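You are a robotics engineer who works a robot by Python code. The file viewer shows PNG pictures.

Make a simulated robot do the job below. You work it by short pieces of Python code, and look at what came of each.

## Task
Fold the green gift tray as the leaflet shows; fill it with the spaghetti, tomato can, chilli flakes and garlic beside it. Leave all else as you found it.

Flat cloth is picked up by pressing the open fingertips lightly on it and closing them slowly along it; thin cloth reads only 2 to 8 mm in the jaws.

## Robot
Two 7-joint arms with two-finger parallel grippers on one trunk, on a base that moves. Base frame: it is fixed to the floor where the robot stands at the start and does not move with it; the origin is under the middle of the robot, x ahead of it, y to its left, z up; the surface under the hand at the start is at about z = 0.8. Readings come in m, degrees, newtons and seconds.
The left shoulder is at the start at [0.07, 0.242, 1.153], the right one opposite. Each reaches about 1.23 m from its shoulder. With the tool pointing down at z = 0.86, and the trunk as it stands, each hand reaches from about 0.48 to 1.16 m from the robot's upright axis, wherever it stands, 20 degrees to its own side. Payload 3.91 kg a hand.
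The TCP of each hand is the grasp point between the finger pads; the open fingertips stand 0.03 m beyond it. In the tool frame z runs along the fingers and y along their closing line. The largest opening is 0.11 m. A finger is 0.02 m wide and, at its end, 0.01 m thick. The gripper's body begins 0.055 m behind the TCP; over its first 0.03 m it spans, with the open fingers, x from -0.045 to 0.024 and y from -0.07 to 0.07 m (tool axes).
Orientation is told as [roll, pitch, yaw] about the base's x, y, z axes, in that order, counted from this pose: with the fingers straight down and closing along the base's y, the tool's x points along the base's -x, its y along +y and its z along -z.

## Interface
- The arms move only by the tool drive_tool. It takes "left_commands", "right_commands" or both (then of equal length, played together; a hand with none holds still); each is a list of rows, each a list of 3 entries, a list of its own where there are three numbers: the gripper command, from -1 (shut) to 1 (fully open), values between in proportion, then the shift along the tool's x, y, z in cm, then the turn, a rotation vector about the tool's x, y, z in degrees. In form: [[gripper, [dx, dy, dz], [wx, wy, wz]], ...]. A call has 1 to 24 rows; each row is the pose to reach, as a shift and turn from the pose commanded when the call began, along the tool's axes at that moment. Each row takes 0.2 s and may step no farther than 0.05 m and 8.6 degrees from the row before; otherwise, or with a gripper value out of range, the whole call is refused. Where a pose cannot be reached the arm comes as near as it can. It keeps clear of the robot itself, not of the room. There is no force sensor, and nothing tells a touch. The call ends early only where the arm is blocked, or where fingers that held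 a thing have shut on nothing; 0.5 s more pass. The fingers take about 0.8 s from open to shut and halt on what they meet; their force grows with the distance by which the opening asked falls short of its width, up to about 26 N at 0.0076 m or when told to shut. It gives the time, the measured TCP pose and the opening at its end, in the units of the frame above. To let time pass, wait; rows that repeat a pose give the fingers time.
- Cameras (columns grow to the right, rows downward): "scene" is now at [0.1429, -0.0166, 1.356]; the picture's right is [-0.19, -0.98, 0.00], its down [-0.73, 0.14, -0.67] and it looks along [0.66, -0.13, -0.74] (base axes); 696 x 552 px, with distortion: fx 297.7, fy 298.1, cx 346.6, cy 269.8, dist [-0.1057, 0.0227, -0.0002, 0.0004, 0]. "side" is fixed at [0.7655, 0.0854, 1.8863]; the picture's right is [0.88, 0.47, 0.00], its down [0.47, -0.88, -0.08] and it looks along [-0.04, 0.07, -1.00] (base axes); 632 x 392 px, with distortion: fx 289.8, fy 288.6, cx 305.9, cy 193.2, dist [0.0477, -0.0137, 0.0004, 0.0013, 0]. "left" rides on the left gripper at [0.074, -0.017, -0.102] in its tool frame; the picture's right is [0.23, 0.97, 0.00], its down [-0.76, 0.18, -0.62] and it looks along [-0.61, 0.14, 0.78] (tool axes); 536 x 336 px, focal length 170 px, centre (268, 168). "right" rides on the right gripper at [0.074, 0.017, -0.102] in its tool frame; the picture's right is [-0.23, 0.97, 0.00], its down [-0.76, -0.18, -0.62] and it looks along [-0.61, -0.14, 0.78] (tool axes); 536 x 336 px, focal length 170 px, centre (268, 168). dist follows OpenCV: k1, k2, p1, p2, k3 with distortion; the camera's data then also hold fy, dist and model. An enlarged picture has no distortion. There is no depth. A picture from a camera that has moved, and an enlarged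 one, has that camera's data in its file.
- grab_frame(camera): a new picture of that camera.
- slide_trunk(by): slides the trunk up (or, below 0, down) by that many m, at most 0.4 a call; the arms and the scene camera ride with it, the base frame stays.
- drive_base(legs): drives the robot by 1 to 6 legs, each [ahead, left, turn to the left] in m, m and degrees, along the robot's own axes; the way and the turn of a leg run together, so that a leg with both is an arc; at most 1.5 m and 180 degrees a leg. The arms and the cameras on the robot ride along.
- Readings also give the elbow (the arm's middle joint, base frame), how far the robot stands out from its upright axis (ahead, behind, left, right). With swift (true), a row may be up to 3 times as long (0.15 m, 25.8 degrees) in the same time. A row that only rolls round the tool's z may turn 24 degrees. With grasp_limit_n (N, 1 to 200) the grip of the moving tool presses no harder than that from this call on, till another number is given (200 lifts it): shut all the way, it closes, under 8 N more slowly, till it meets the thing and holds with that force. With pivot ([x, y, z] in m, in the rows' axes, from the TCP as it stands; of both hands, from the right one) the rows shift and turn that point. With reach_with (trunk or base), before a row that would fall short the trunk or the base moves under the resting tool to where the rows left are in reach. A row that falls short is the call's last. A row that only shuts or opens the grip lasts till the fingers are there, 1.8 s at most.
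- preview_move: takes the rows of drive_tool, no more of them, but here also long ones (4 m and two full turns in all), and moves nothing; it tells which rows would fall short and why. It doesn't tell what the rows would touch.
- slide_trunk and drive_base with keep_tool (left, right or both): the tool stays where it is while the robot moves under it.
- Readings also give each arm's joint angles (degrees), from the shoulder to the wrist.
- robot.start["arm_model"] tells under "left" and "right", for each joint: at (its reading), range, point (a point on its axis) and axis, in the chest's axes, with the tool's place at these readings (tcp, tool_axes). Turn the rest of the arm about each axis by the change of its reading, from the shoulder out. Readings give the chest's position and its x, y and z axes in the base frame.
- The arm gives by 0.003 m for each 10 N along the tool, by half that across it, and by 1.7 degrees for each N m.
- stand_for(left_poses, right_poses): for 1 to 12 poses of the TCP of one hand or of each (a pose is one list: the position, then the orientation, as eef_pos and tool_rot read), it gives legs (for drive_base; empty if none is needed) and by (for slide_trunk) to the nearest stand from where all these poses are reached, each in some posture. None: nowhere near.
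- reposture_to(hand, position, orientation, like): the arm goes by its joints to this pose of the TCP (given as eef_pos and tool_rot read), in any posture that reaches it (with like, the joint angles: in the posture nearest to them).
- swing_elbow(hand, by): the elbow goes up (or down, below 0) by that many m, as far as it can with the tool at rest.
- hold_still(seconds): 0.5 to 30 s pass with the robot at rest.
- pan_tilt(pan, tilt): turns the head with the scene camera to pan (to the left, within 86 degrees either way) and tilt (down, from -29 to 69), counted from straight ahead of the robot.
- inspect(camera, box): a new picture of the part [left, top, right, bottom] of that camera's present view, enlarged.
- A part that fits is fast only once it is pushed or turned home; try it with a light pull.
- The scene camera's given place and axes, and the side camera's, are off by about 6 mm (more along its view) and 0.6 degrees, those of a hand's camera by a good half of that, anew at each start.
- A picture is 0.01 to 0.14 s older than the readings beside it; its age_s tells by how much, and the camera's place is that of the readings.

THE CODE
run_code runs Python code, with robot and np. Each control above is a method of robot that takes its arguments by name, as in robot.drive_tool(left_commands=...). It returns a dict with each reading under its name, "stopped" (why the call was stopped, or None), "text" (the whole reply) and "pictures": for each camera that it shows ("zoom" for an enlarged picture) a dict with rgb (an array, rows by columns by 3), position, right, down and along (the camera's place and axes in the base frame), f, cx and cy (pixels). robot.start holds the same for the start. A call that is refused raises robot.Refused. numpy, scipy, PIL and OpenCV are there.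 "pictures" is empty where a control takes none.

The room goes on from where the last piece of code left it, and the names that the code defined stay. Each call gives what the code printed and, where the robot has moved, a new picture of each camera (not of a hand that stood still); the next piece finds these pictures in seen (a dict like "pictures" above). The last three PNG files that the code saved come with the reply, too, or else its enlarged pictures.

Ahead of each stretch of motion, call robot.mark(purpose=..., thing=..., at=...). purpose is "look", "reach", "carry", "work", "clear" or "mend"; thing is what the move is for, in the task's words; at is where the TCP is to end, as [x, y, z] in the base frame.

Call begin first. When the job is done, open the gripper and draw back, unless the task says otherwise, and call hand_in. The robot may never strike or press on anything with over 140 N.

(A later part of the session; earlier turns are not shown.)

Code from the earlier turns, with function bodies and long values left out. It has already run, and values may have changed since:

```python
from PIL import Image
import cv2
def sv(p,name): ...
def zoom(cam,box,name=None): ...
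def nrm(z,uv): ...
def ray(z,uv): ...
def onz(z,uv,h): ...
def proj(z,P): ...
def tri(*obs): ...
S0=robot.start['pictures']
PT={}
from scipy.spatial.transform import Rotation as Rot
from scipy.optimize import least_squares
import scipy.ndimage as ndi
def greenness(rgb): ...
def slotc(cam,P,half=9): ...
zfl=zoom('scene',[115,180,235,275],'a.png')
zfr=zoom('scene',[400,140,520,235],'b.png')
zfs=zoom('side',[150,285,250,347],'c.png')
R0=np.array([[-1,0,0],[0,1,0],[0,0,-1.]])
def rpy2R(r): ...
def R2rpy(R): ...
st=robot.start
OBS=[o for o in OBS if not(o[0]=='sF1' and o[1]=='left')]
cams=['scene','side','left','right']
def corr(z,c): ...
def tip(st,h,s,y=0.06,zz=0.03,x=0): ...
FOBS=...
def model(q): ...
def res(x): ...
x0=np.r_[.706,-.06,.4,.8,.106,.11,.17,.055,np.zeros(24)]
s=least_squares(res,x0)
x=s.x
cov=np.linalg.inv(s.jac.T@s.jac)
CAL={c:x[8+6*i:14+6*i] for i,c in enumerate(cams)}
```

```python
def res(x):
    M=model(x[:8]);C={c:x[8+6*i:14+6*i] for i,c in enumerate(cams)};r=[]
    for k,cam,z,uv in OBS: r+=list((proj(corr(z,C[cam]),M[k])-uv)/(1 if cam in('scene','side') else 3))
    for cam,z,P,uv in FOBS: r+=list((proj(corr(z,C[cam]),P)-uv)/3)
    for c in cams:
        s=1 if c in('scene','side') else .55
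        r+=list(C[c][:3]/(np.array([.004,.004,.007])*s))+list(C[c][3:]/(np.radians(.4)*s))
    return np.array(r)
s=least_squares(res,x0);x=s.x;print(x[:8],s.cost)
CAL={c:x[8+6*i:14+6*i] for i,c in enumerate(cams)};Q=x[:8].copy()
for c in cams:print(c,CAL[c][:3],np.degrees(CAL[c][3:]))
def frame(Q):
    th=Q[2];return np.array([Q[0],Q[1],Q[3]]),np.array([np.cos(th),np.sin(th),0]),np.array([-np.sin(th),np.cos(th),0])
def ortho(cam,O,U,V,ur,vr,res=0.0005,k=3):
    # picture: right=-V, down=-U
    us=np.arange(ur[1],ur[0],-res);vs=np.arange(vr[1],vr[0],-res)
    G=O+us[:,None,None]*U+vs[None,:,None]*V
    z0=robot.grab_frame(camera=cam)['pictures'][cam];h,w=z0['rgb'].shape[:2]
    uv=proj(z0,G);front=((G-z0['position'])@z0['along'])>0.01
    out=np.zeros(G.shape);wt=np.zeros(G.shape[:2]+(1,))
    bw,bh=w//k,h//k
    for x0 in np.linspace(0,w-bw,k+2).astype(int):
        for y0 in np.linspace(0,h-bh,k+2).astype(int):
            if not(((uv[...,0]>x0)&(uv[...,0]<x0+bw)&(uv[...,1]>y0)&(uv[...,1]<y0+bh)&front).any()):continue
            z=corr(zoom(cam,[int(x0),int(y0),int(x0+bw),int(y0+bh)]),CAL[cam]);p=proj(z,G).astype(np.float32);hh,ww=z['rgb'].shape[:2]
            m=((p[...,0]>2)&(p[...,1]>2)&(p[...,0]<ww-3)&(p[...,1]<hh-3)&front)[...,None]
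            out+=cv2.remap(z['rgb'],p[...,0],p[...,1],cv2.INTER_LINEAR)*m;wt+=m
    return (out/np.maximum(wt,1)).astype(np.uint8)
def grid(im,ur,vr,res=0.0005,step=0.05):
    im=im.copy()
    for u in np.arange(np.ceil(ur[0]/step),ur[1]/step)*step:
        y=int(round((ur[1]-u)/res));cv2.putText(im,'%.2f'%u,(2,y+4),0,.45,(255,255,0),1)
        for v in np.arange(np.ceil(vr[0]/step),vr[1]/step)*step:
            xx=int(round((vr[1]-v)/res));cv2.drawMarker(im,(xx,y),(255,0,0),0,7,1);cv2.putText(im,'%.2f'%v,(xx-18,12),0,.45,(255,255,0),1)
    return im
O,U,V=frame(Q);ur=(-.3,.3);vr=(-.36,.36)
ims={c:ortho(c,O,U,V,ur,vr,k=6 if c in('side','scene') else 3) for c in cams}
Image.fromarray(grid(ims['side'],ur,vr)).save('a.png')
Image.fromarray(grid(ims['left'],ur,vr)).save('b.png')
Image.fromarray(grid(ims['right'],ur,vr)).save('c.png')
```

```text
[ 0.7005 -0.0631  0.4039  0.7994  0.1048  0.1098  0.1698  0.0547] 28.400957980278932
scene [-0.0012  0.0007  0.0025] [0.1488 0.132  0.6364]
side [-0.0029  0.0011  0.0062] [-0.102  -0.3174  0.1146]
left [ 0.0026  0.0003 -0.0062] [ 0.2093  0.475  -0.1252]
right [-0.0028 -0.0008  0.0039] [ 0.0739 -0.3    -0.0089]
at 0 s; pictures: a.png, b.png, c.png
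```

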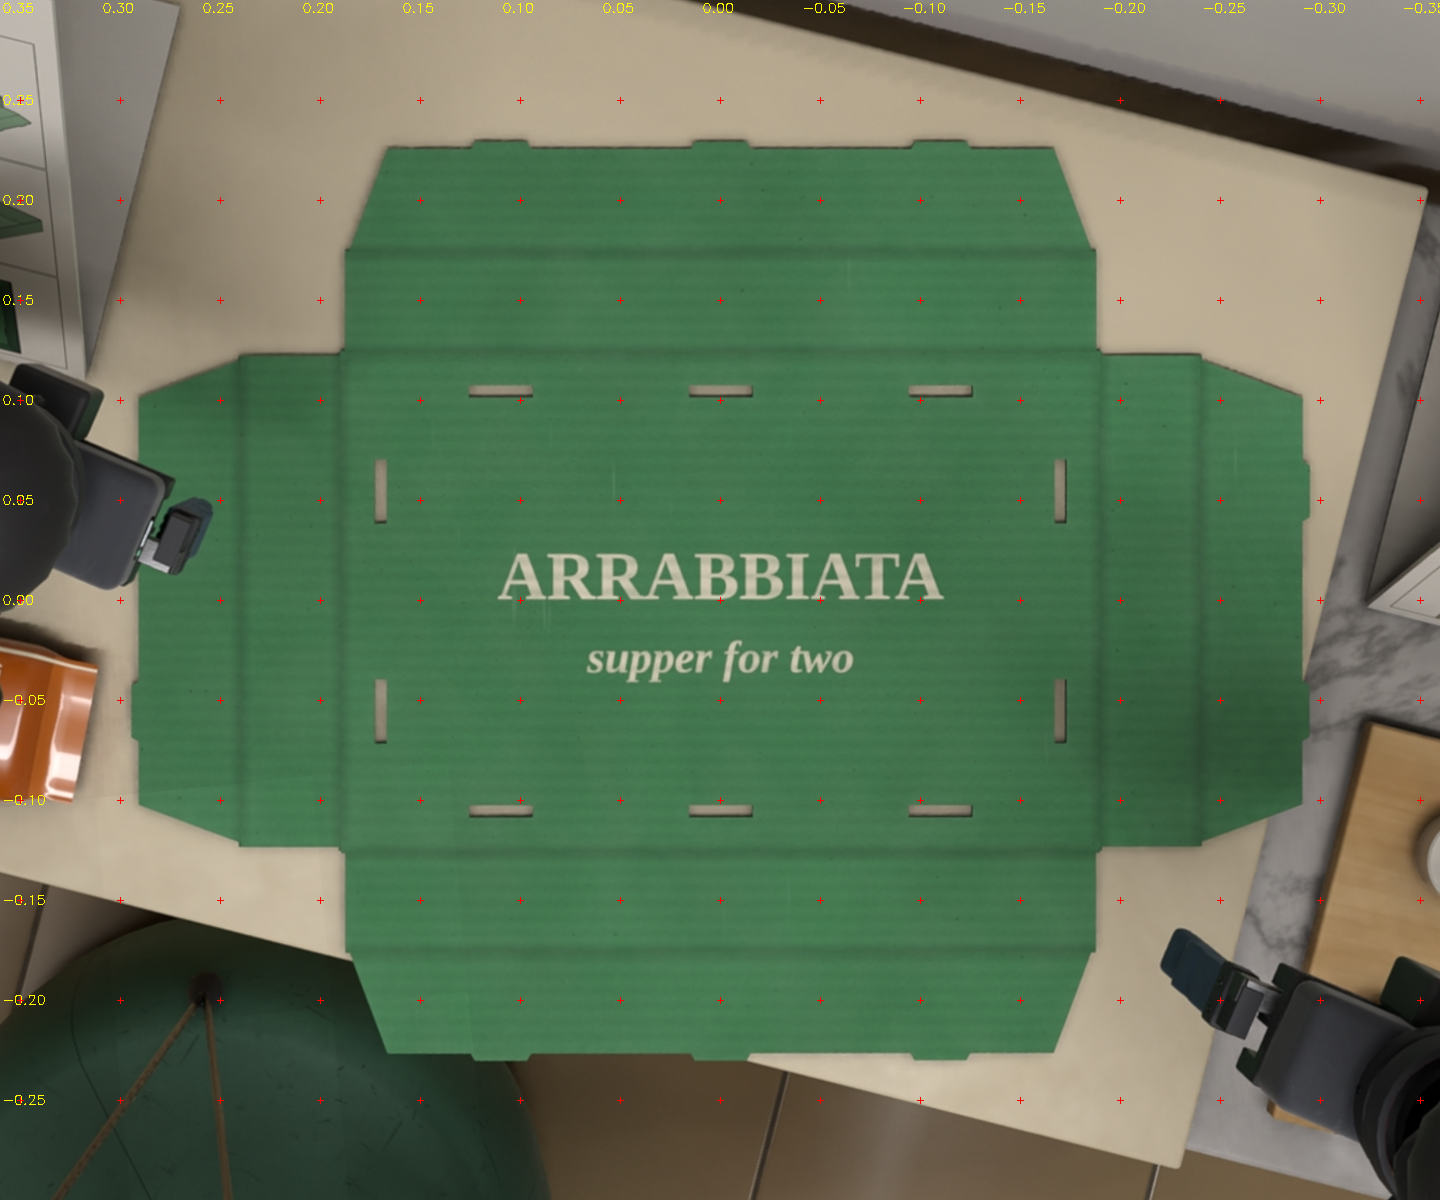

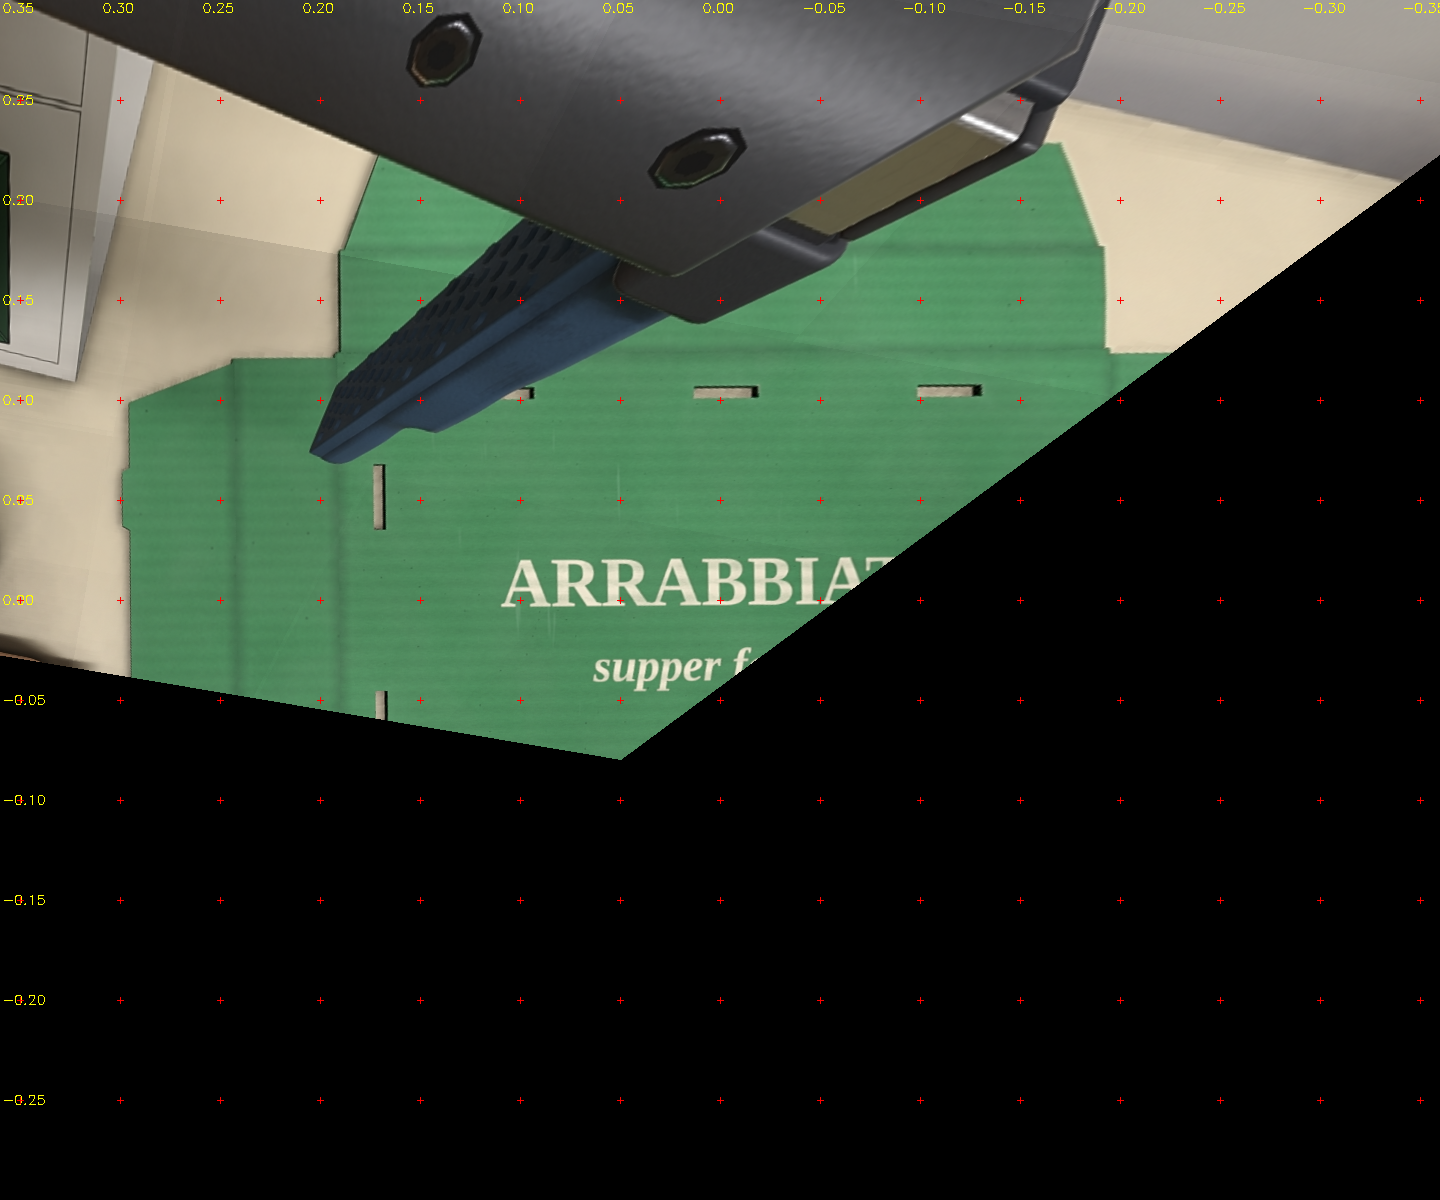

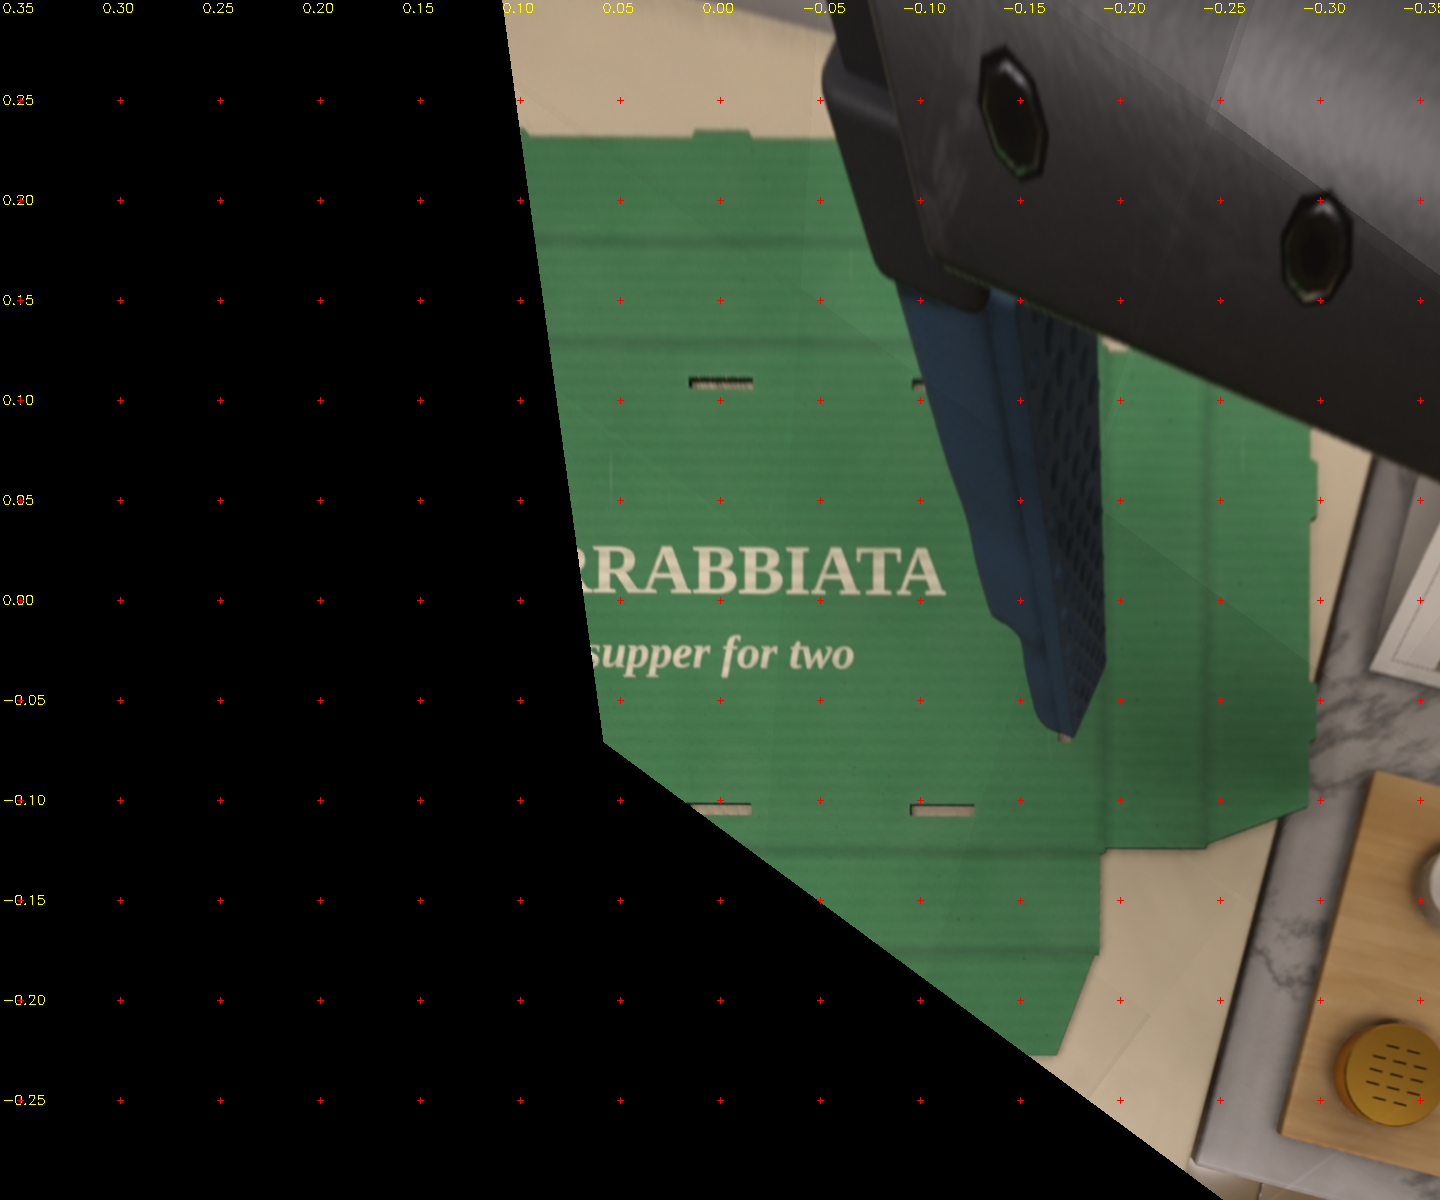

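```python
za=zoom('left',[120,100,240,175]);zb_=zoom('left',[290,135,410,210])
zc=zoom('right',[130,135,250,210]);zd=zoom('right',[300,105,420,180])
im=np.vstack([np.hstack([za['rgb'],zb_['rgb']]),np.hstack([zc['rgb'],zd['rgb']])])
im=(255*(im/255.)**0.6).astype(np.uint8).copy()
hh,ww=za['rgb'].shape[:2]
for z,h,s,o in((za,'left',-1,(0,0)),(zb_,'left',1,(ww,0)),(zc,'right',-1,(0,hh)),(zd,'right',1,(ww,hh))):
    for xx in(-.01,.01):
        for yy in(.055,.065):
            p=proj(z,tip(st,h,s,yy,.03,xx))+o;cv2.drawMarker(im,tuple(int(round(a)) for a in p),(255,0,0) if yy<.06 else (255,255,0),0,7,1)
Image.fromarray(im).resize((im.shape[1]*3//2,im.shape[0]*3//2),Image.LANCZOS).save('a.png')
zoom('scene',[195,260,311,352],'b.png')
z=zoom('scene',[180,215,238,261]);z2_=zoom('scene',[400,180,458,226])
Image.fromarray((255*(np.hstack([z['rgb'],z2_['rgb']])/255.)**0.6).astype(np.uint8)).save('c.png')
```

```text
at 0 s; pictures: a.png, b.png, c.png
```

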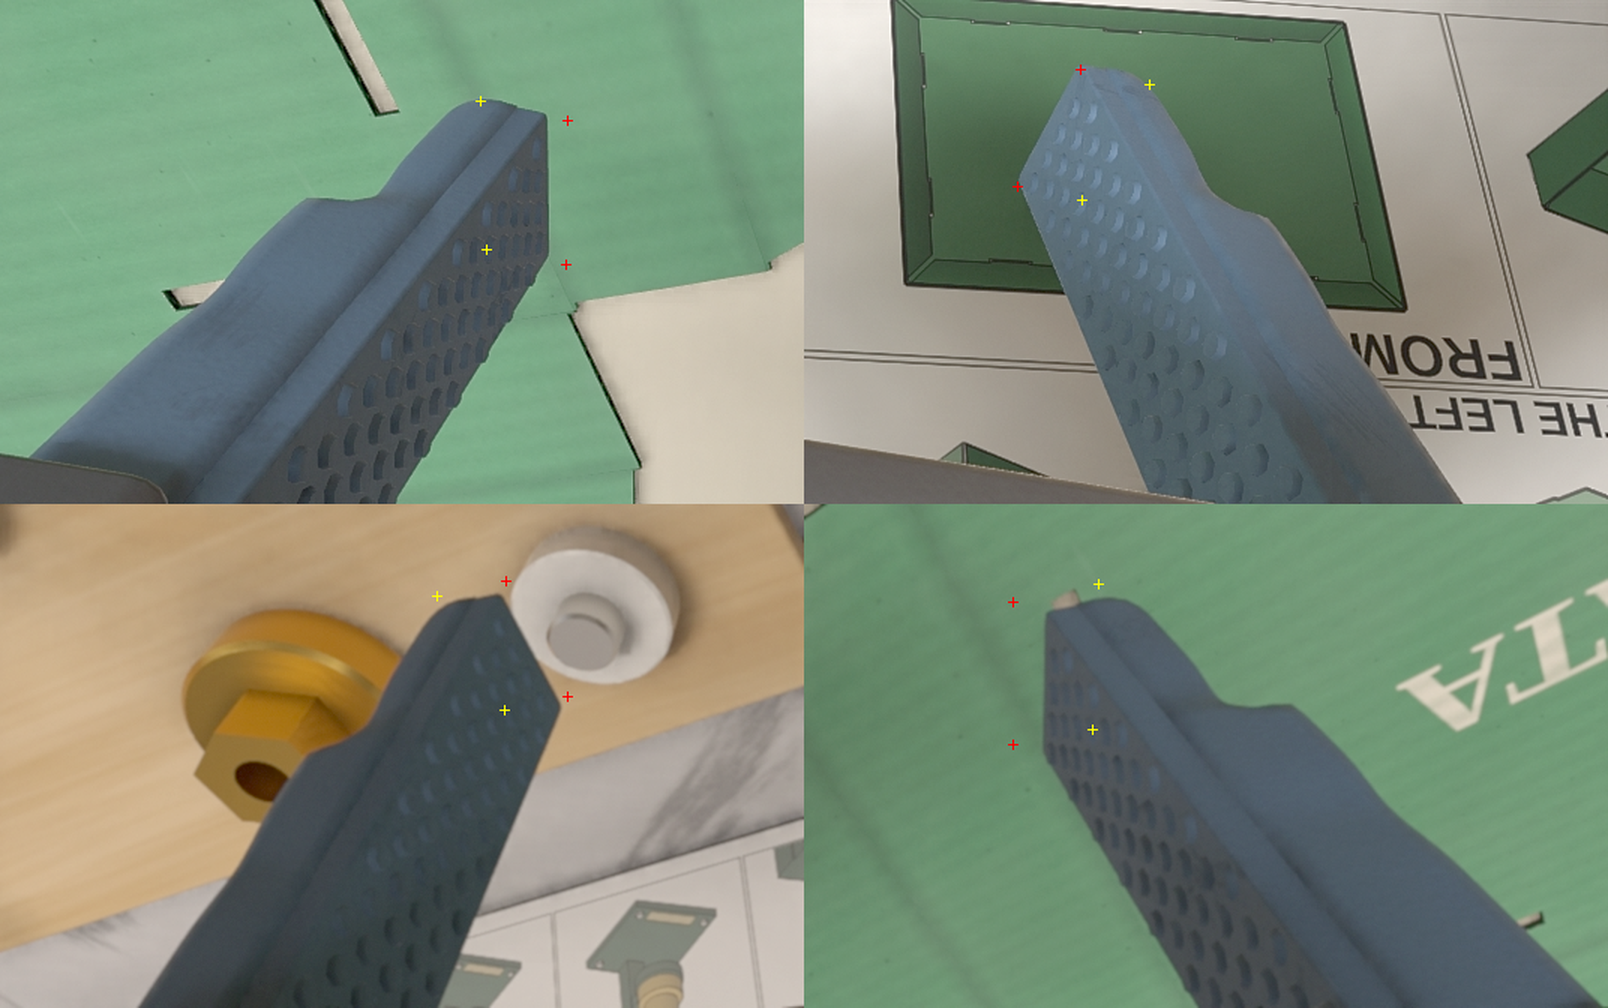

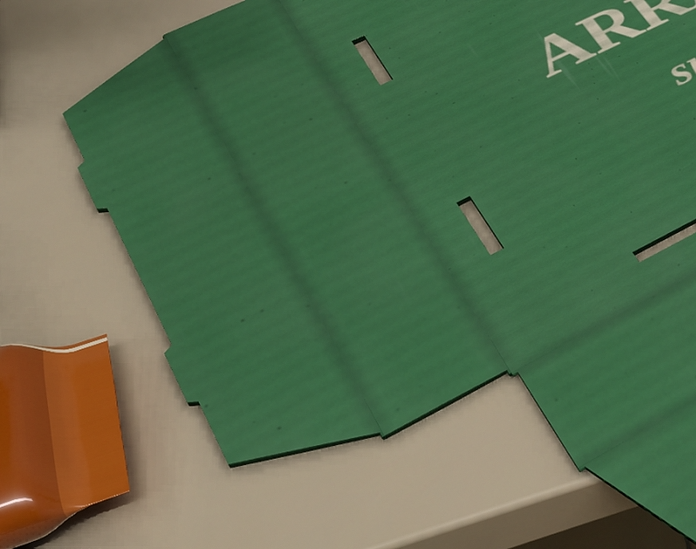

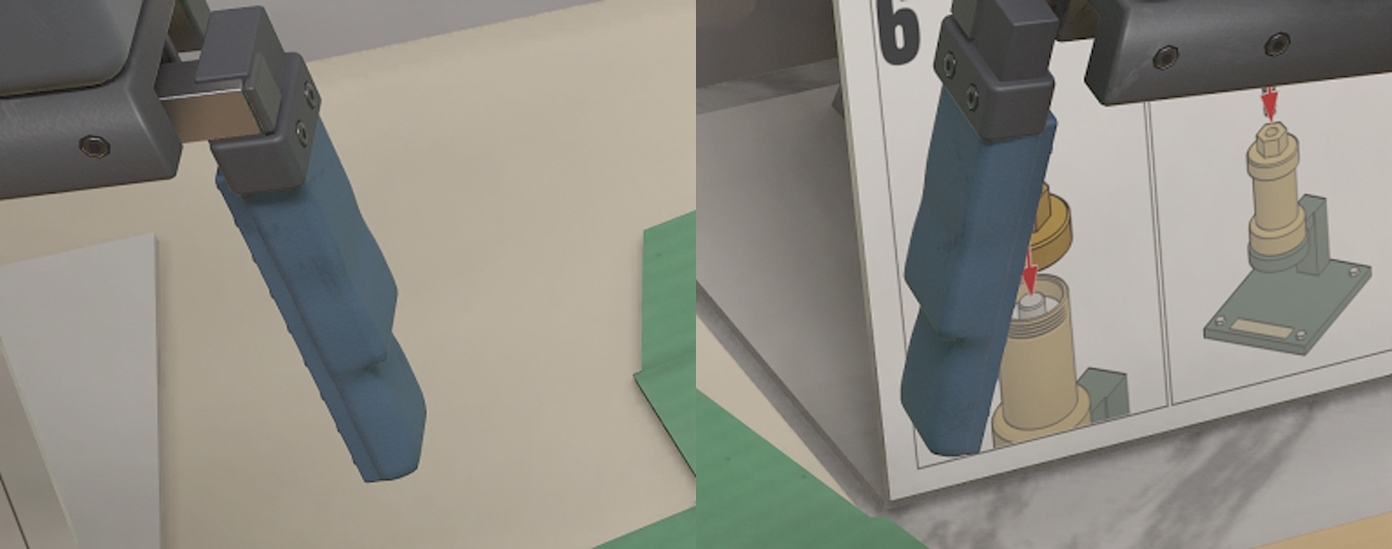

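```python
def gimg(im): return greenness(cv2.GaussianBlur(im,(0,0),1.2)).astype(np.float32)
def gmask(im):
    a=cv2.GaussianBlur(im,(0,0),1.0).astype(float);return np.clip(((a[...,1]-a[...,0])-8)/22,0,1).astype(np.float32)
feat=[(0.012,v) for v in(.095,.06,.02,-.02,-.06,-.095)]+[(-.03,.05),(-.03,0),(-.03,-.05)]
for su in(1,-1):
    for sv_ in(1,-1): feat+=[(su*.125,sv_*.19),(su*.226,sv_*.166),(su*.102,sv_*.291)]
feat+=[(.228,0),(.228,-.11),(.055,-.293),(-.055,-.293)]
def px(u,v): return int(round((vr[1]-v)/.0005)),int(round((ur[1]-u)/.0005))
ref=gmask(ims['side']);MO=[]
for i,(u,v) in enumerate(feat):
    x_,y_=px(u,v);T=ref[y_-32:y_+33,x_-36:x_+37]
    got=[]
    for c in('scene','left','right'):
        sub=ims[c][y_-48:y_+49,x_-52:x_+53]
        if (sub.sum(-1)==0).mean()>0.0:continue
        m=cv2.matchTemplate(gmask(sub),T,cv2.TM_CCOEFF_NORMED);_,mx,_,l=cv2.minMaxLoc(m)
        if mx<0.9 or not(0<l[0]<32 and 0<l[1]<32):continue
        f=lambda a,b,c_:0.5*(a-c_)/(a-2*b+c_)
        dx=l[0]-16+f(*m[l[1],l[0]-1:l[0]+2]);dy=l[1]-16+f(*m[l[1]-1:l[1]+2,l[0]])
        P=O+U*(u-dy*.0005)+V*(v-dx*.0005);got.append((i,c,proj(corr(S0[c],CAL[c]),P)))
    MO+=got+[(i,'side',proj(corr(S0['side'],CAL['side']),O+U*u+V*v))]
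print([(c,sum(o[1]==c for o in MO)) for c in cams])
HOBS=[('left',za,-1,.01,(364,76.7)),('left',za,-1,-.01,(366,174)),('left',zb_,1,.01,(184.7,44)),('left',zb_,1,-.01,(143.3,120)),
('right',zc,-1,.01,(334,60)),('right',zc,-1,-.01,(374,135.3)),('right',zd,1,.01,(162.7,70.7)),('right',zd,1,-.01,(160,165.3))]
def res2(x):
    C={c:x[4+6*i:10+6*i] for i,c in enumerate(cams)};P=x[28:].reshape(-1,2);r=[]
    Zc={c:corr(S0[c],C[c]) for c in cams}
    for i,c,uv in MO: r+=list((proj(Zc[c],np.r_[P[i],x[0]])-uv)/0.15)
    for cam,z,Pp,uv in FOBS: r+=list((proj(corr(z,C[cam]),Pp)-uv)/4)
    for h,z,s_,xx,uv in HOBS: r+=list((proj(corr(z,C[h]),tip(st,h,s_,x[1],x[2],xx*x[3]))-uv)/2)
    r+=[(x[1]-.055)/.0005,(x[2]-.03)/.001,(x[3]-1)/.05]
    for c in cams:
        s=1 if c in('scene','side') else .6
        r+=list(C[c][:3]/(np.array([.004,.004,.008])*s))+list(C[c][3:]/(np.radians(.45)*s))
    return np.array(r)
x1=np.r_[.802,.055,.03,1,np.concatenate([CAL[c] for c in cams]),np.concatenate([(O+U*u+V*v)[:2] for u,v in feat])]
s=least_squares(res2,x1,loss='soft_l1',f_scale=2);x=s.x;print(x[:4],s.cost,np.sqrt(np.diag(np.linalg.inv(s.jac.T@s.jac)))[:4])
CAL2={c:x[4+6*i:10+6*i] for i,c in enumerate(cams)}
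for c in cams:print(c,CAL2[c][:3],np.degrees(CAL2[c][3:]))
print(np.round(s.fun,1))
Pf=x[28:].reshape(-1,2);F=np.array(feat)
M,_=cv2.estimateAffinePartial2D(F*1000,Pf*1000);print(M,np.hypot(M[0,0],M[1,0]),np.degrees(np.arctan2(M[1,0],M[0,0])))
```

```text
[('scene', 25), ('side', 25), ('left', 7), ('right', 11)]
[0.7988 0.0553 0.0294 0.9649] 43.73800003311951 [0.0011 0.0004 0.0008 0.0166]
scene [-0.0026  0.0022  0.0003] [0.2035 0.2077 0.6625]
side [ 0.0004 -0.0023  0.0028] [-0.2439 -0.3842  0.1491]
left [-0.0005 -0.0006  0.0016] [-0.4916  0.4664  0.2286]
right [-0.0005 -0.0021  0.0058] [-0.0939 -0.3145 -0.2825]
[ 0.9  0.1  0.5 -0.3  0.3  0.5  0.3 -0.1  0.2 -0.3  0.6  0.2 -0.4  0.1 -0.5 -0.1  0.1  0.2  0.8 -0.3 -0.   0.1 -0.2 -0.2  0.6 -0.1 -0.1  0.1 -0.3
 -0.3  0.6 -0.1 -0.  -0.  -0.2 -0.4  0.7  0.1 -0.3  0.3 -0.3  0.1  0.6 -0.1  0.1  0.3 -0.1 -0.   0.4 -0.1 -0.   0.3 -0.2 -0.1  0.5 -0.2 -0.1 -0.2
 -0.2 -0.  -0.5  1.2 -0.9 12.5 -1.8 -1.1 -0.4 -0.4 -0.2 -0.4  0.5 -0.1  0.  -0.5 -0.2 -0.2  0.6 -0.1  1.  -0.1 -1.   0.6 -0.  -0.1 -0.1 -0.  -0.
 -0.5 -0.6 -0.5 -0.   0.6  0.8  0.7 -0.  -0.3 -0.4 -0.3 -0.2 -0.3  0.1  0.  -0.6  0.2 -0.2 -0.1 -0.4  0.1  0.2  0.1  0.3  0.1 -0.2  0.3 -0.1 -0.1
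  0.1  0.4 -0.5 -0.1 -0.1 -0.4 -0.3 -0.   0.  -0.1  0.  -0.  -0.1  0.   0.4  0.2  0.4  0.1 -0.   0.3  0.9 -0.2  0.9 -0.3 -0.5  0.1 -0.6 -0.3 -1.1
  0.5  0.9  0.2  0.2 -1.  -0.4 -0.  -0.4  0.1 -0.8 -0.5  0.1  0.3  0.1  0.   0.6  0.5  0.6 -0.6 -0.7 -0.6  0.6  0.   0.5  0.5  1.5  0.1 -0.6  0.4
 -0.5 -0.9  0.3 -0.2 -0.3  0.3 -1.8  1.7  0.8 -0.2 -0.9  1.2 -0.3 -1.2 -1. ]
[[  0.9238  -0.3942 701.6533]
 [  0.3942   0.9238 -62.4151]] 1.0043850537084573 23.108650479903176
at 0 s; pictures: none, as the robot has not moved
```

```python
from scipy.spatial.transform import Slerp
CAL=CAL2; Q=np.array([.70165,-.0624,np.radians(23.11),.7988]);O,U,V=frame(Q);EZ=np.array([0,0,1.])
last=st
cmd={h:[np.array(st[h+'_eef_pos']),rpy2R([0,0,0]),0.11] for h in('left','right')}
def g2c(g): return float(np.clip(g/0.055-1,-1,1))
def rows(h,path,c=None):
    p0,Rr,_=c or cmd[h]
    return [[g2c(g),[float(a) for a in Rr.T@(p-p0)*100],[float(a) for a in Rot.from_matrix(Rr.T@R).as_rotvec(degrees=True)]] for p,R,g in path]
def ang(A,B): return np.degrees(Rot.from_matrix(A.T@B).magnitude())
def seg(a,b,n=None,dp=.04,da=8):
    if n is None:n=max(1,int(np.ceil(max(np.linalg.norm(b[0]-a[0])/dp,ang(a[1],b[1])/da))))
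    rv=Rot.from_matrix(a[1].T@b[1]).as_rotvec()
    return [[a[0]+(b[0]-a[0])*t,a[1]@Rot.from_rotvec(rv*t).as_matrix(),a[2]+(b[2]-a[2])*t] for t in np.arange(1,n+1)/n]
def curve(a,b,via=(),n=None,dp=.045,da=8.3,rot=(0,1),gr=(0,1)):
    # smooth Bezier from a to b with eased speed
    from math import comb
    C=np.array([a[0],*via,b[0]]);k=len(C)-1;tt=np.linspace(0,1,400)
    B=sum(comb(k,i)*(tt**i*(1-tt)**(k-i))[:,None]*C[i] for i in range(k+1));L=np.r_[0,np.cumsum(np.linalg.norm(np.diff(B,axis=0),axis=1))]
    rv=Rot.from_matrix(a[1].T@b[1]).as_rotvec()
    def mk(n):
        t=np.arange(1,n+1)/n;e=0.6*t+0.4*(3*t*t-2*t**3)
        return [[np.array([np.interp(s*L[-1],L,B[:,j]) for j in range(3)]),a[1]@Rot.from_rotvec(rv*np.clip((s-rot[0])/(rot[1]-rot[0]),0,1)).as_matrix(),a[2]+(b[2]-a[2])*np.clip((s-gr[0])/(gr[1]-gr[0]),0,1)] for s in e]
    if n:return mk(n)
    for n in range(2,80):
        P=[a]+mk(n)
        if all(np.linalg.norm(x[0]-y[0])<dp and ang(x[1],y[1])<da for x,y in zip(P,P[1:])):return P[1:]
LOG=[]
def report(r):
    for h in('left','right'):
        p=np.array(r[h+'_eef_pos']);print(h,p,'err mm',np.round((p-cmd[h][0])*1000,1),'rot',r[h+'_tool_rot'],'aerr %.1f'%ang(rpy2R(r[h+'_tool_rot']),cmd[h][1]),'gap',r[h+'_finger_gap'],r[h+'_joint angles'])
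    print('t',r['time_s'],'chest',r['chest position'],'stopped',r['stopped'])
def go(left=None,right=None,quiet=False,**kw):
    global last
    P={h:list(p) for h,p in(('left',left),('right',right)) if p};n=max(map(len,P.values()))
    for h in P:P[h]+= [P[h][-1]]*(n-len(P[h]))
    for i in range(0,n,24):
        r=robot.drive_tool(**{h+'_commands':rows(h,P[h][i:i+24]) for h in P},**kw);last=r
        for h in P:cmd[h]=list(P[h][i:i+24][-1])
        LOG.append(({h:list(cmd[h]) for h in cmd},{k:v for k,v in r.items() if k!='pictures'},{c:{a:b for a,b in z.items() if a!='rgb'} for c,z in r['pictures'].items()}))
        if r['stopped'] or 'short' in r['text']:
            print(r['text']);report(r);raise RuntimeError('stopped')
    if not quiet:report(r)
    return r
def prev(left=None,right=None):
    P={h:list(p) for h,p in(('left',left),('right',right)) if p};n=max(map(len,P.values()))
    for h in P:P[h]+= [P[h][-1]]*(n-len(P[h]))
    idx=np.unique(np.round(np.linspace(0,n-1,min(n,24))).astype(int))
    r=robot.preview_move(**{h+'_commands':rows(h,[P[h][i] for i in idx]) for h in P});print(r['text']);return r
def Rdown(yaw): return rpy2R([0,0,yaw])
def lean(R,d,deg): # lean the hand's body toward horizontal direction d
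    return Rot.from_rotvec(np.cross(EZ,d)*np.radians(deg)).as_matrix()@R
def pose(p,R): return [*map(float,p),*map(float,R2rpy(R))]
yw=np.degrees(Q[2])
T=lambda u,v,z:O+U*u+V*v+EZ*z
Lp=[pose(T(-.06,.06,.03),Rdown(yw)),pose(T(0,.27,.03),lean(Rdown(yw),V,6)),pose(T(0,.17,.11),Rdown(yw))]
Rp=[pose(T(.21,0,.03),lean(Rdown(yw+90),U,6)),pose(T(.11,0,.11),Rdown(yw+90)),pose(T(0,-.27,.03),lean(Rdown(yw),-V,6)),pose(T(-.25,0,.04),Rdown(yw+90)),pose(T(-.15,0,.11),Rdown(yw+90))]
print(robot.stand_for(left_poses=Lp,right_poses=Rp)['text'])
pl=curve(cmd['left'],[T(-.06,.06,.045),Rdown(yw),.11]);pr=curve(cmd['right'],[T(.22,0,.045),lean(Rdown(yw+90),U,6),.05])
print(len(pl),len(pr));r=prev(pl,pr);print(r.keys())
```

```text
legs: [[0.075, 0.075, 0.0]]
by: 0.1
8 17
every row is in reach
dict_keys(['stopped', 'text', 'every row is in reach', 'pictures'])
at 0 s; pictures: scene, side
```

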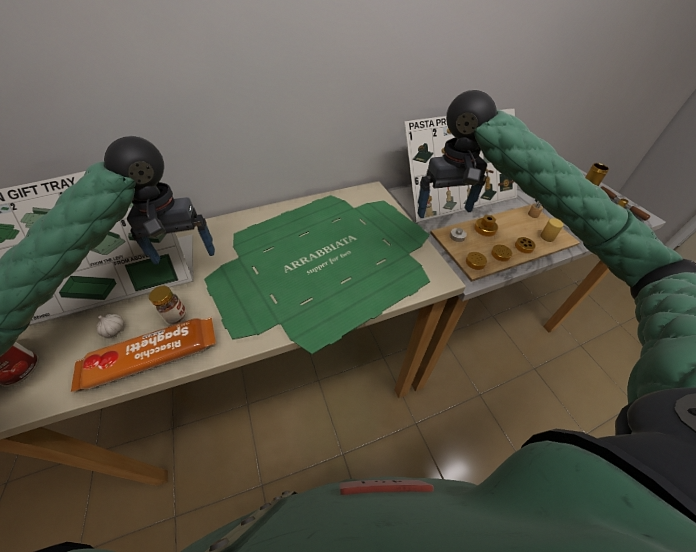

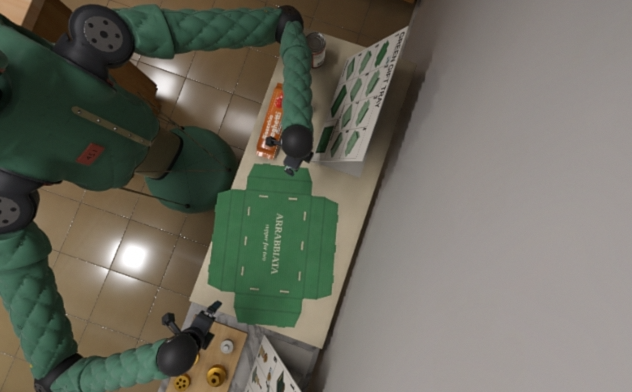

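```python
AM=robot.start['arm_model']
def fk(h,q,chest,CA=np.eye(3)):
    m=AM[h];R=np.eye(3);t=np.zeros(3);pts=[]
    for i in range(7):
        a=np.array(m['axis'][i]);p=np.array(m['point'][i]);pts.append(R@p+t)
        Ri=Rot.from_rotvec(a*np.radians(q[i]-m['at'][i])).as_matrix();t=R@(p-Ri@p)+t;R=R@Ri
    return chest+CA@(R@np.array(m['tcp'])+t),CA@R@np.array(m['tool_axes']).T,[chest+CA@p for p in pts]
CA=Rot.from_euler('y',0.016).as_matrix();ch0=np.array(st['chest position'])
for h in('left','right'):
    p,R,_=fk(h,st[h+'_joint angles'],ch0,CA);print(p,R2rpy(R))
def ik(h,p,R,chest,q0=None):
    rg=np.array(AM[h]['range']);mid=rg.mean(1);hw=(rg[:,1]-rg[:,0])/2
    def f(q):
        pp,RR,_=fk(h,q,chest,CA);return np.r_[(pp-p)*1000,Rot.from_matrix(RR.T@R).as_rotvec(degrees=True)*5,((q-mid)/hw)**5]
    q0=np.array(AM[h]['at'] if q0 is None else q0,float)
    s=least_squares(f,q0,max_nfev=150);q=s.x
    return q,np.min(hw-abs(q-mid)),np.linalg.norm(s.fun[:3]),fk(h,q,chest,CA)[2][3]
for dz in(0,.15,.28):
    print('dz',dz)
    for h,PP in(('left',Lp),('right',Rp)):
        for ps in PP:
            q,m,e,el=ik(h,np.array(ps[:3]),rpy2R(ps[3:]),ch0+[0,0,dz]);print(' ',h,np.round(ps[:3],2),np.round(q),'m %.0f e %.1f'%(m,e),np.round(el,2))
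```

```text
[0.6371 0.2445 0.9446] [-0.0527  0.0353  0.0075]
[ 0.6365 -0.3478  0.9712] [ 0.0951 -0.1224  0.0113]
dz 0
  left [ 0.62 -0.03  0.83] [  87.   27. -102.  114.   82.  -79.  111.] m 30 e 0.0 [0.57 0.46 1.12]
  left [0.6  0.19 0.83] [ 79.  55. -94. 126.  76. -77.  96.] m 18 e 0.0 [0.4  0.66 1.08]
  left [0.63 0.09 0.91] [  95.   41. -102.  120.   89.  -81.  102.] m 24 e 0.0 [0.5  0.57 1.18]
  right [0.89 0.02 0.83] [  88.   15. -101.   70.   95.  -83.  -59.] m 32 e 0.0 [ 0.6  -0.35  1.12]
  right [ 0.8  -0.02  0.91] [  94.   27. -101.   93.   93.  -81.  -47.] m 34 e 0.0 [ 0.57 -0.45  1.18]
  right [ 0.81 -0.31  0.83] [ 83.  51. -94.  94.  90. -78.  19.] m 37 e 0.0 [ 0.43 -0.64  1.1 ]
  right [ 0.47 -0.16  0.84] [  84.   53. -102.  140.   74.  -82.  -25.] m 4 e 0.0 [ 0.42 -0.65  1.11]
  right [ 0.56 -0.12  0.91] [  95.   46. -102.  130.   87.  -81.  -30.] m 14 e 0.0 [ 0.47 -0.61  1.18]
dz 0.15
  left [ 0.62 -0.03  0.83] [ 71.  26. -99. 107.  68. -79. 107.] m 36 e 0.0 [0.54 0.45 1.13]
  left [0.6  0.19 0.83] [ 60.  52. -89. 119.  63. -74.  92.] m 25 e 0.0 [0.38 0.65 1.12]
  left [0.63 0.09 0.91] [ 78.  40. -99. 116.  74. -79. 101.] m 28 e 0.0 [0.5  0.56 1.2 ]
  right [0.89 0.02 0.83] [ 75.  13. -97.  62.  84. -80. -62.] m 35 e 0.0 [ 0.59 -0.32  1.16]
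  right [ 0.8  -0.02  0.91] [ 80.  26. -98.  89.  81. -78. -48.] m 37 e 0.0 [ 0.56 -0.45  1.21]
  right [ 0.81 -0.31  0.83] [ 68.  48. -88.  88.  81. -73.  17.] m 42 e 0.0 [ 0.43 -0.62  1.16]
  right [ 0.47 -0.16  0.84] [ 63.  52. -98. 132.  57. -80. -29.] m 12 e 0.0 [ 0.39 -0.64  1.13]
  right [ 0.56 -0.12  0.91] [  76.   45. -100.  125.   70.  -80.  -31.] m 19 e 0.0 [ 0.46 -0.6   1.2 ]
dz 0.28
  left [ 0.62 -0.03  0.83] [ 57.  25. -94.  97.  57. -77. 101.] m 38 e 0.0 [0.49 0.43 1.15]
  left [0.6  0.19 0.83] [ 46.  48. -83. 109.  53. -70.  87.] m 35 e 0.0 [0.35 0.62 1.16]
  left [0.63 0.09 0.91] [ 64.  38. -95. 108.  63. -77.  97.] m 36 e 0.0 [0.47 0.55 1.23]
  right [0.89 0.02 0.83] [ 64.   7. -90.  49.  75. -76. -69.] m 30 e 0.0 [ 0.56 -0.28  1.2 ]
  right [ 0.8  -0.02  0.91] [ 68.  23. -93.  82.  71. -75. -52.] m 40 e 0.0 [ 0.54 -0.42  1.24]
  right [ 0.81 -0.31  0.83] [ 57.  43. -82.  78.  75. -69.  12.] m 46 e 0.0 [ 0.42 -0.58  1.2 ]
  right [ 0.47 -0.16  0.84] [ 47.  49. -92. 121.  47. -77. -35.] m 23 e 0.0 [ 0.35 -0.63  1.17]
  right [ 0.56 -0.12  0.91] [ 61.  43. -96. 117.  59. -78. -35.] m 27 e 0.0 [ 0.43 -0.59  1.22]
at 0 s; pictures: none, as the robot has not moved
```

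```python
robot.mark(purpose='reach',thing='green gift tray',at=[float(a) for a in T(-.06,.06,.03)])
r=robot.slide_trunk(by=0.18,keep_tool='both');last=r;report(r)
def fpose(P,R,g,yloc,zloc=.03): return [P-R@np.array([0,yloc,zloc]),R,g]
G=0.05
Rr=lean(Rdown(yw+90),U,5)
print(Rr[:,1]@U)
tl=[T(-.055,.065,.045),Rdown(yw),.11]
tr=fpose(T(.240,0,.015),Rr,G,-G/2)
pr=curve(cmd['right'],tr,via=[tr[0]+[0,0,.1]],rot=(0,1),gr=(0,.6));pl=curve(cmd['left'],tl,via=[tl[0]+[0,0,.11]],n=len(pr)-4)
print(len(pr));prev(pl,pr)
```

```text
left [0.6463 0.2448 0.9427] err mm [ 0.   0.4 -0.5] rot [0.1, 0.1, -0.1] aerr 0.2 gap 0.1098 [39.4, 48.6, -50.4, 117.9, 60.9, -101.5, 54.9]
right [ 0.6454 -0.3488  0.9681] err mm [0.4 0.3 0.5] rot [0.2, 0.1, 0.0] aerr 0.2 gap 0.1101 [33.8, 56.6, -40.7, 117.9, 64.6, -100.5, 46.1]
t 3.4 chest [0.0096, -0.0006, 1.3322] stopped None
-0.9961946980917457
17
every row is in reach
at 3 s; pictures: scene, side
```

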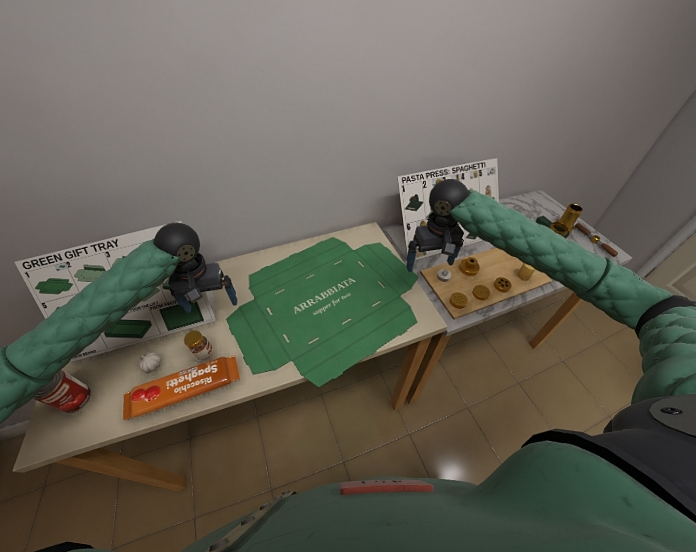

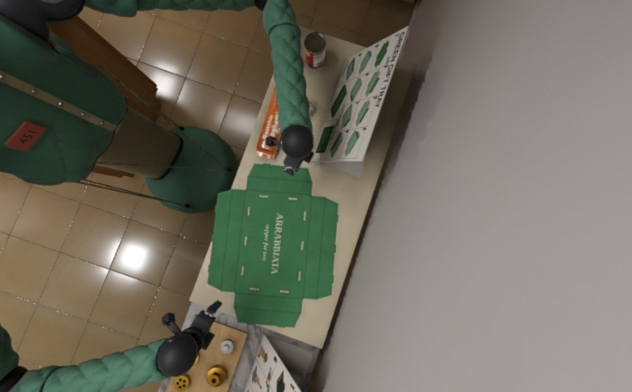

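```python
r=go(pl,pr)
for h in('left','right'):
    z=r['pictures'][h];print(h,cmd[h][1].T@(z['position']-cmd[h][0]),cmd[h][1].T@z['right'],cmd[h][1].T@z['along'])
```

```text
left [ 0.6236 -0.0249  0.844 ] err mm [-2.  -0.7  0.2] rot [-0.2, 0.0, 22.9] aerr 0.3 gap 0.1098 [44.8, 25.0, -69.9, 107.9, 50.2, -99.0, 95.1]
right [0.9015 0.0244 0.8488] err mm [-0.4  1.3  2.9] rot [5.1, 0.1, 113.2] aerr 0.2 gap 0.0499 [60.9, 11.3, -70.3, 63.3, 60.4, -92.4, -65.7]
t 8.0 chest [0.014, 0.0005, 1.3321] stopped None
Traceback (most recent call last):
  File "code15", line 4, in <module>
    z=r['pictures'][h];print(h,cmd[h][1].T@(z['position']-cmd[h][0]),cmd[h][1].T@z['right'],cmd[h][1].T@z['along'])
      ~~~~~~~~~~~~~^^^
KeyError: 'left'
at 8 s; pictures: scene, right, left, side
```

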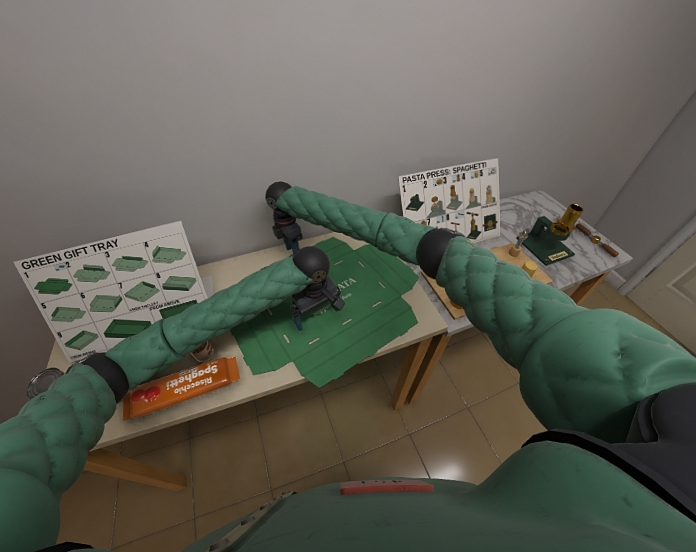

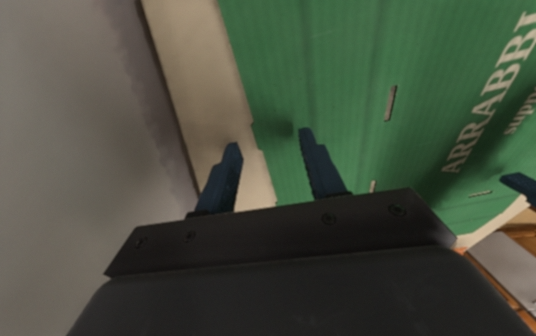

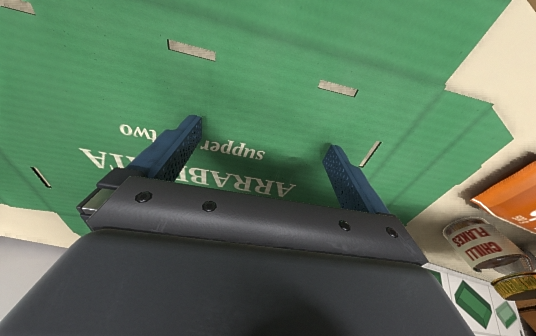

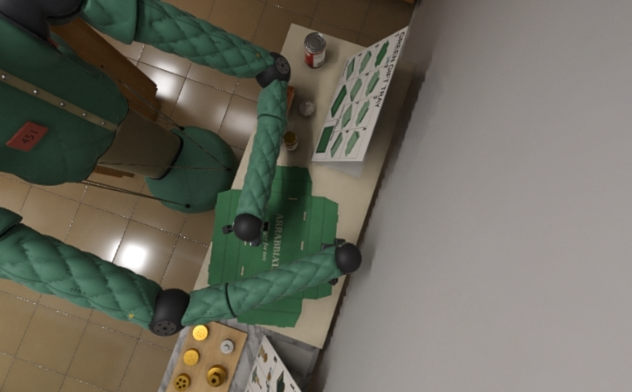

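```python
MOUNT={'left':(np.array([.074,-.017,-.102]),np.array([.2274,.9738,0]),np.array([-.6065,.1416,.7824])),'right':(np.array([.074,.017,-.102]),np.array([-.2274,.9738,0]),np.array([-.6065,-.1416,.7824]))}
def toolfromcam(h,z):
    p,r_,a=MOUNT[h];Bt=np.array([r_,np.cross(a,r_),a]).T;B=np.array([z['right'],z['down'],z['along']]).T
    R=Rot.from_matrix(B@Bt.T).as_matrix();return z['position']-R@p,R
for h in('left','right'):
    p,R=toolfromcam(h,S0[h]);print(h,'start',p-st[h+'_eef_pos'],R2rpy(R),st[h+'_tool_rot'])
    p,R=toolfromcam(h,seen[h]);print(h,'now',p-last[h+'_eef_pos'],p-cmd[h][0],R2rpy(R),last[h+'_tool_rot'])
print(last['text'])
ur=(-.2,.26);vr=(-.2,.32)
il=ortho('left',O,U,V,ur,vr);ir=ortho('right',O,U,V,ur,vr)
Image.fromarray(grid(il,ur,vr)).save('a.png');Image.fromarray(grid(ir,ur,vr)).save('b.png')
```

```text
left start [ 0.0003 -0.0007 -0.0004] [0.0473 0.0492 0.0135] [0.1, 0.0, -0.1]
left now [ 0.0021  0.0005 -0.0006] [ 0.0001 -0.0002 -0.0004] [-0.0074  0.0301 22.9364] [-0.2, 0.0, 22.9]
right start [-0.0013  0.0009  0.    ] [ 0.1972 -0.0598  0.0184] [0.1, 0.0, 0.0]
right now [-0.0016  0.0007 -0.0004] [-0.002   0.0021  0.0026] [  5.1074   0.0346 113.2293] [5.1, 0.1, 113.2]
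time_s: 8.0
left_eef_pos: [0.6236, -0.0249, 0.844]
left_tool_rot: [-0.2, 0.0, 22.9]
left_finger_gap: 0.1098
left_joint angles: [44.8, 25.0, -69.9, 107.9, 50.2, -99.0, 95.1]
left_elbow: [0.4341, 0.4405, 0.984]
right_eef_pos: [0.9015, 0.0244, 0.8488]
right_tool_rot: [5.1, 0.1, 113.2]
right_finger_gap: 0.0499
right_joint angles: [60.9, 11.3, -70.3, 63.3, 60.4, -92.4, -65.7]
right_elbow: [0.5448, -0.3151, 1.0848]
left joints allow a turn about the tool's z of: [280.0, -100.0]
right joints allow a turn about the tool's z of: [250.0, -110.0]
trunk travel left (down, up): [-0.778, 0.162]
robot x, y, heading: [-0.0054, 0.001, 0.2]
stands out: [0.975, 0.27, 0.526, 0.411]
chest position: [0.014, 0.0005, 1.3321]
chest axes: [[0.9999, 0.0, -0.0104], [0.0, 1.0, -0.0006], [0.0104, 0.0006, 0.9999]]
head pan, tilt: [-10.9, 47.4]
at 8 s; pictures: a.png, b.png
```

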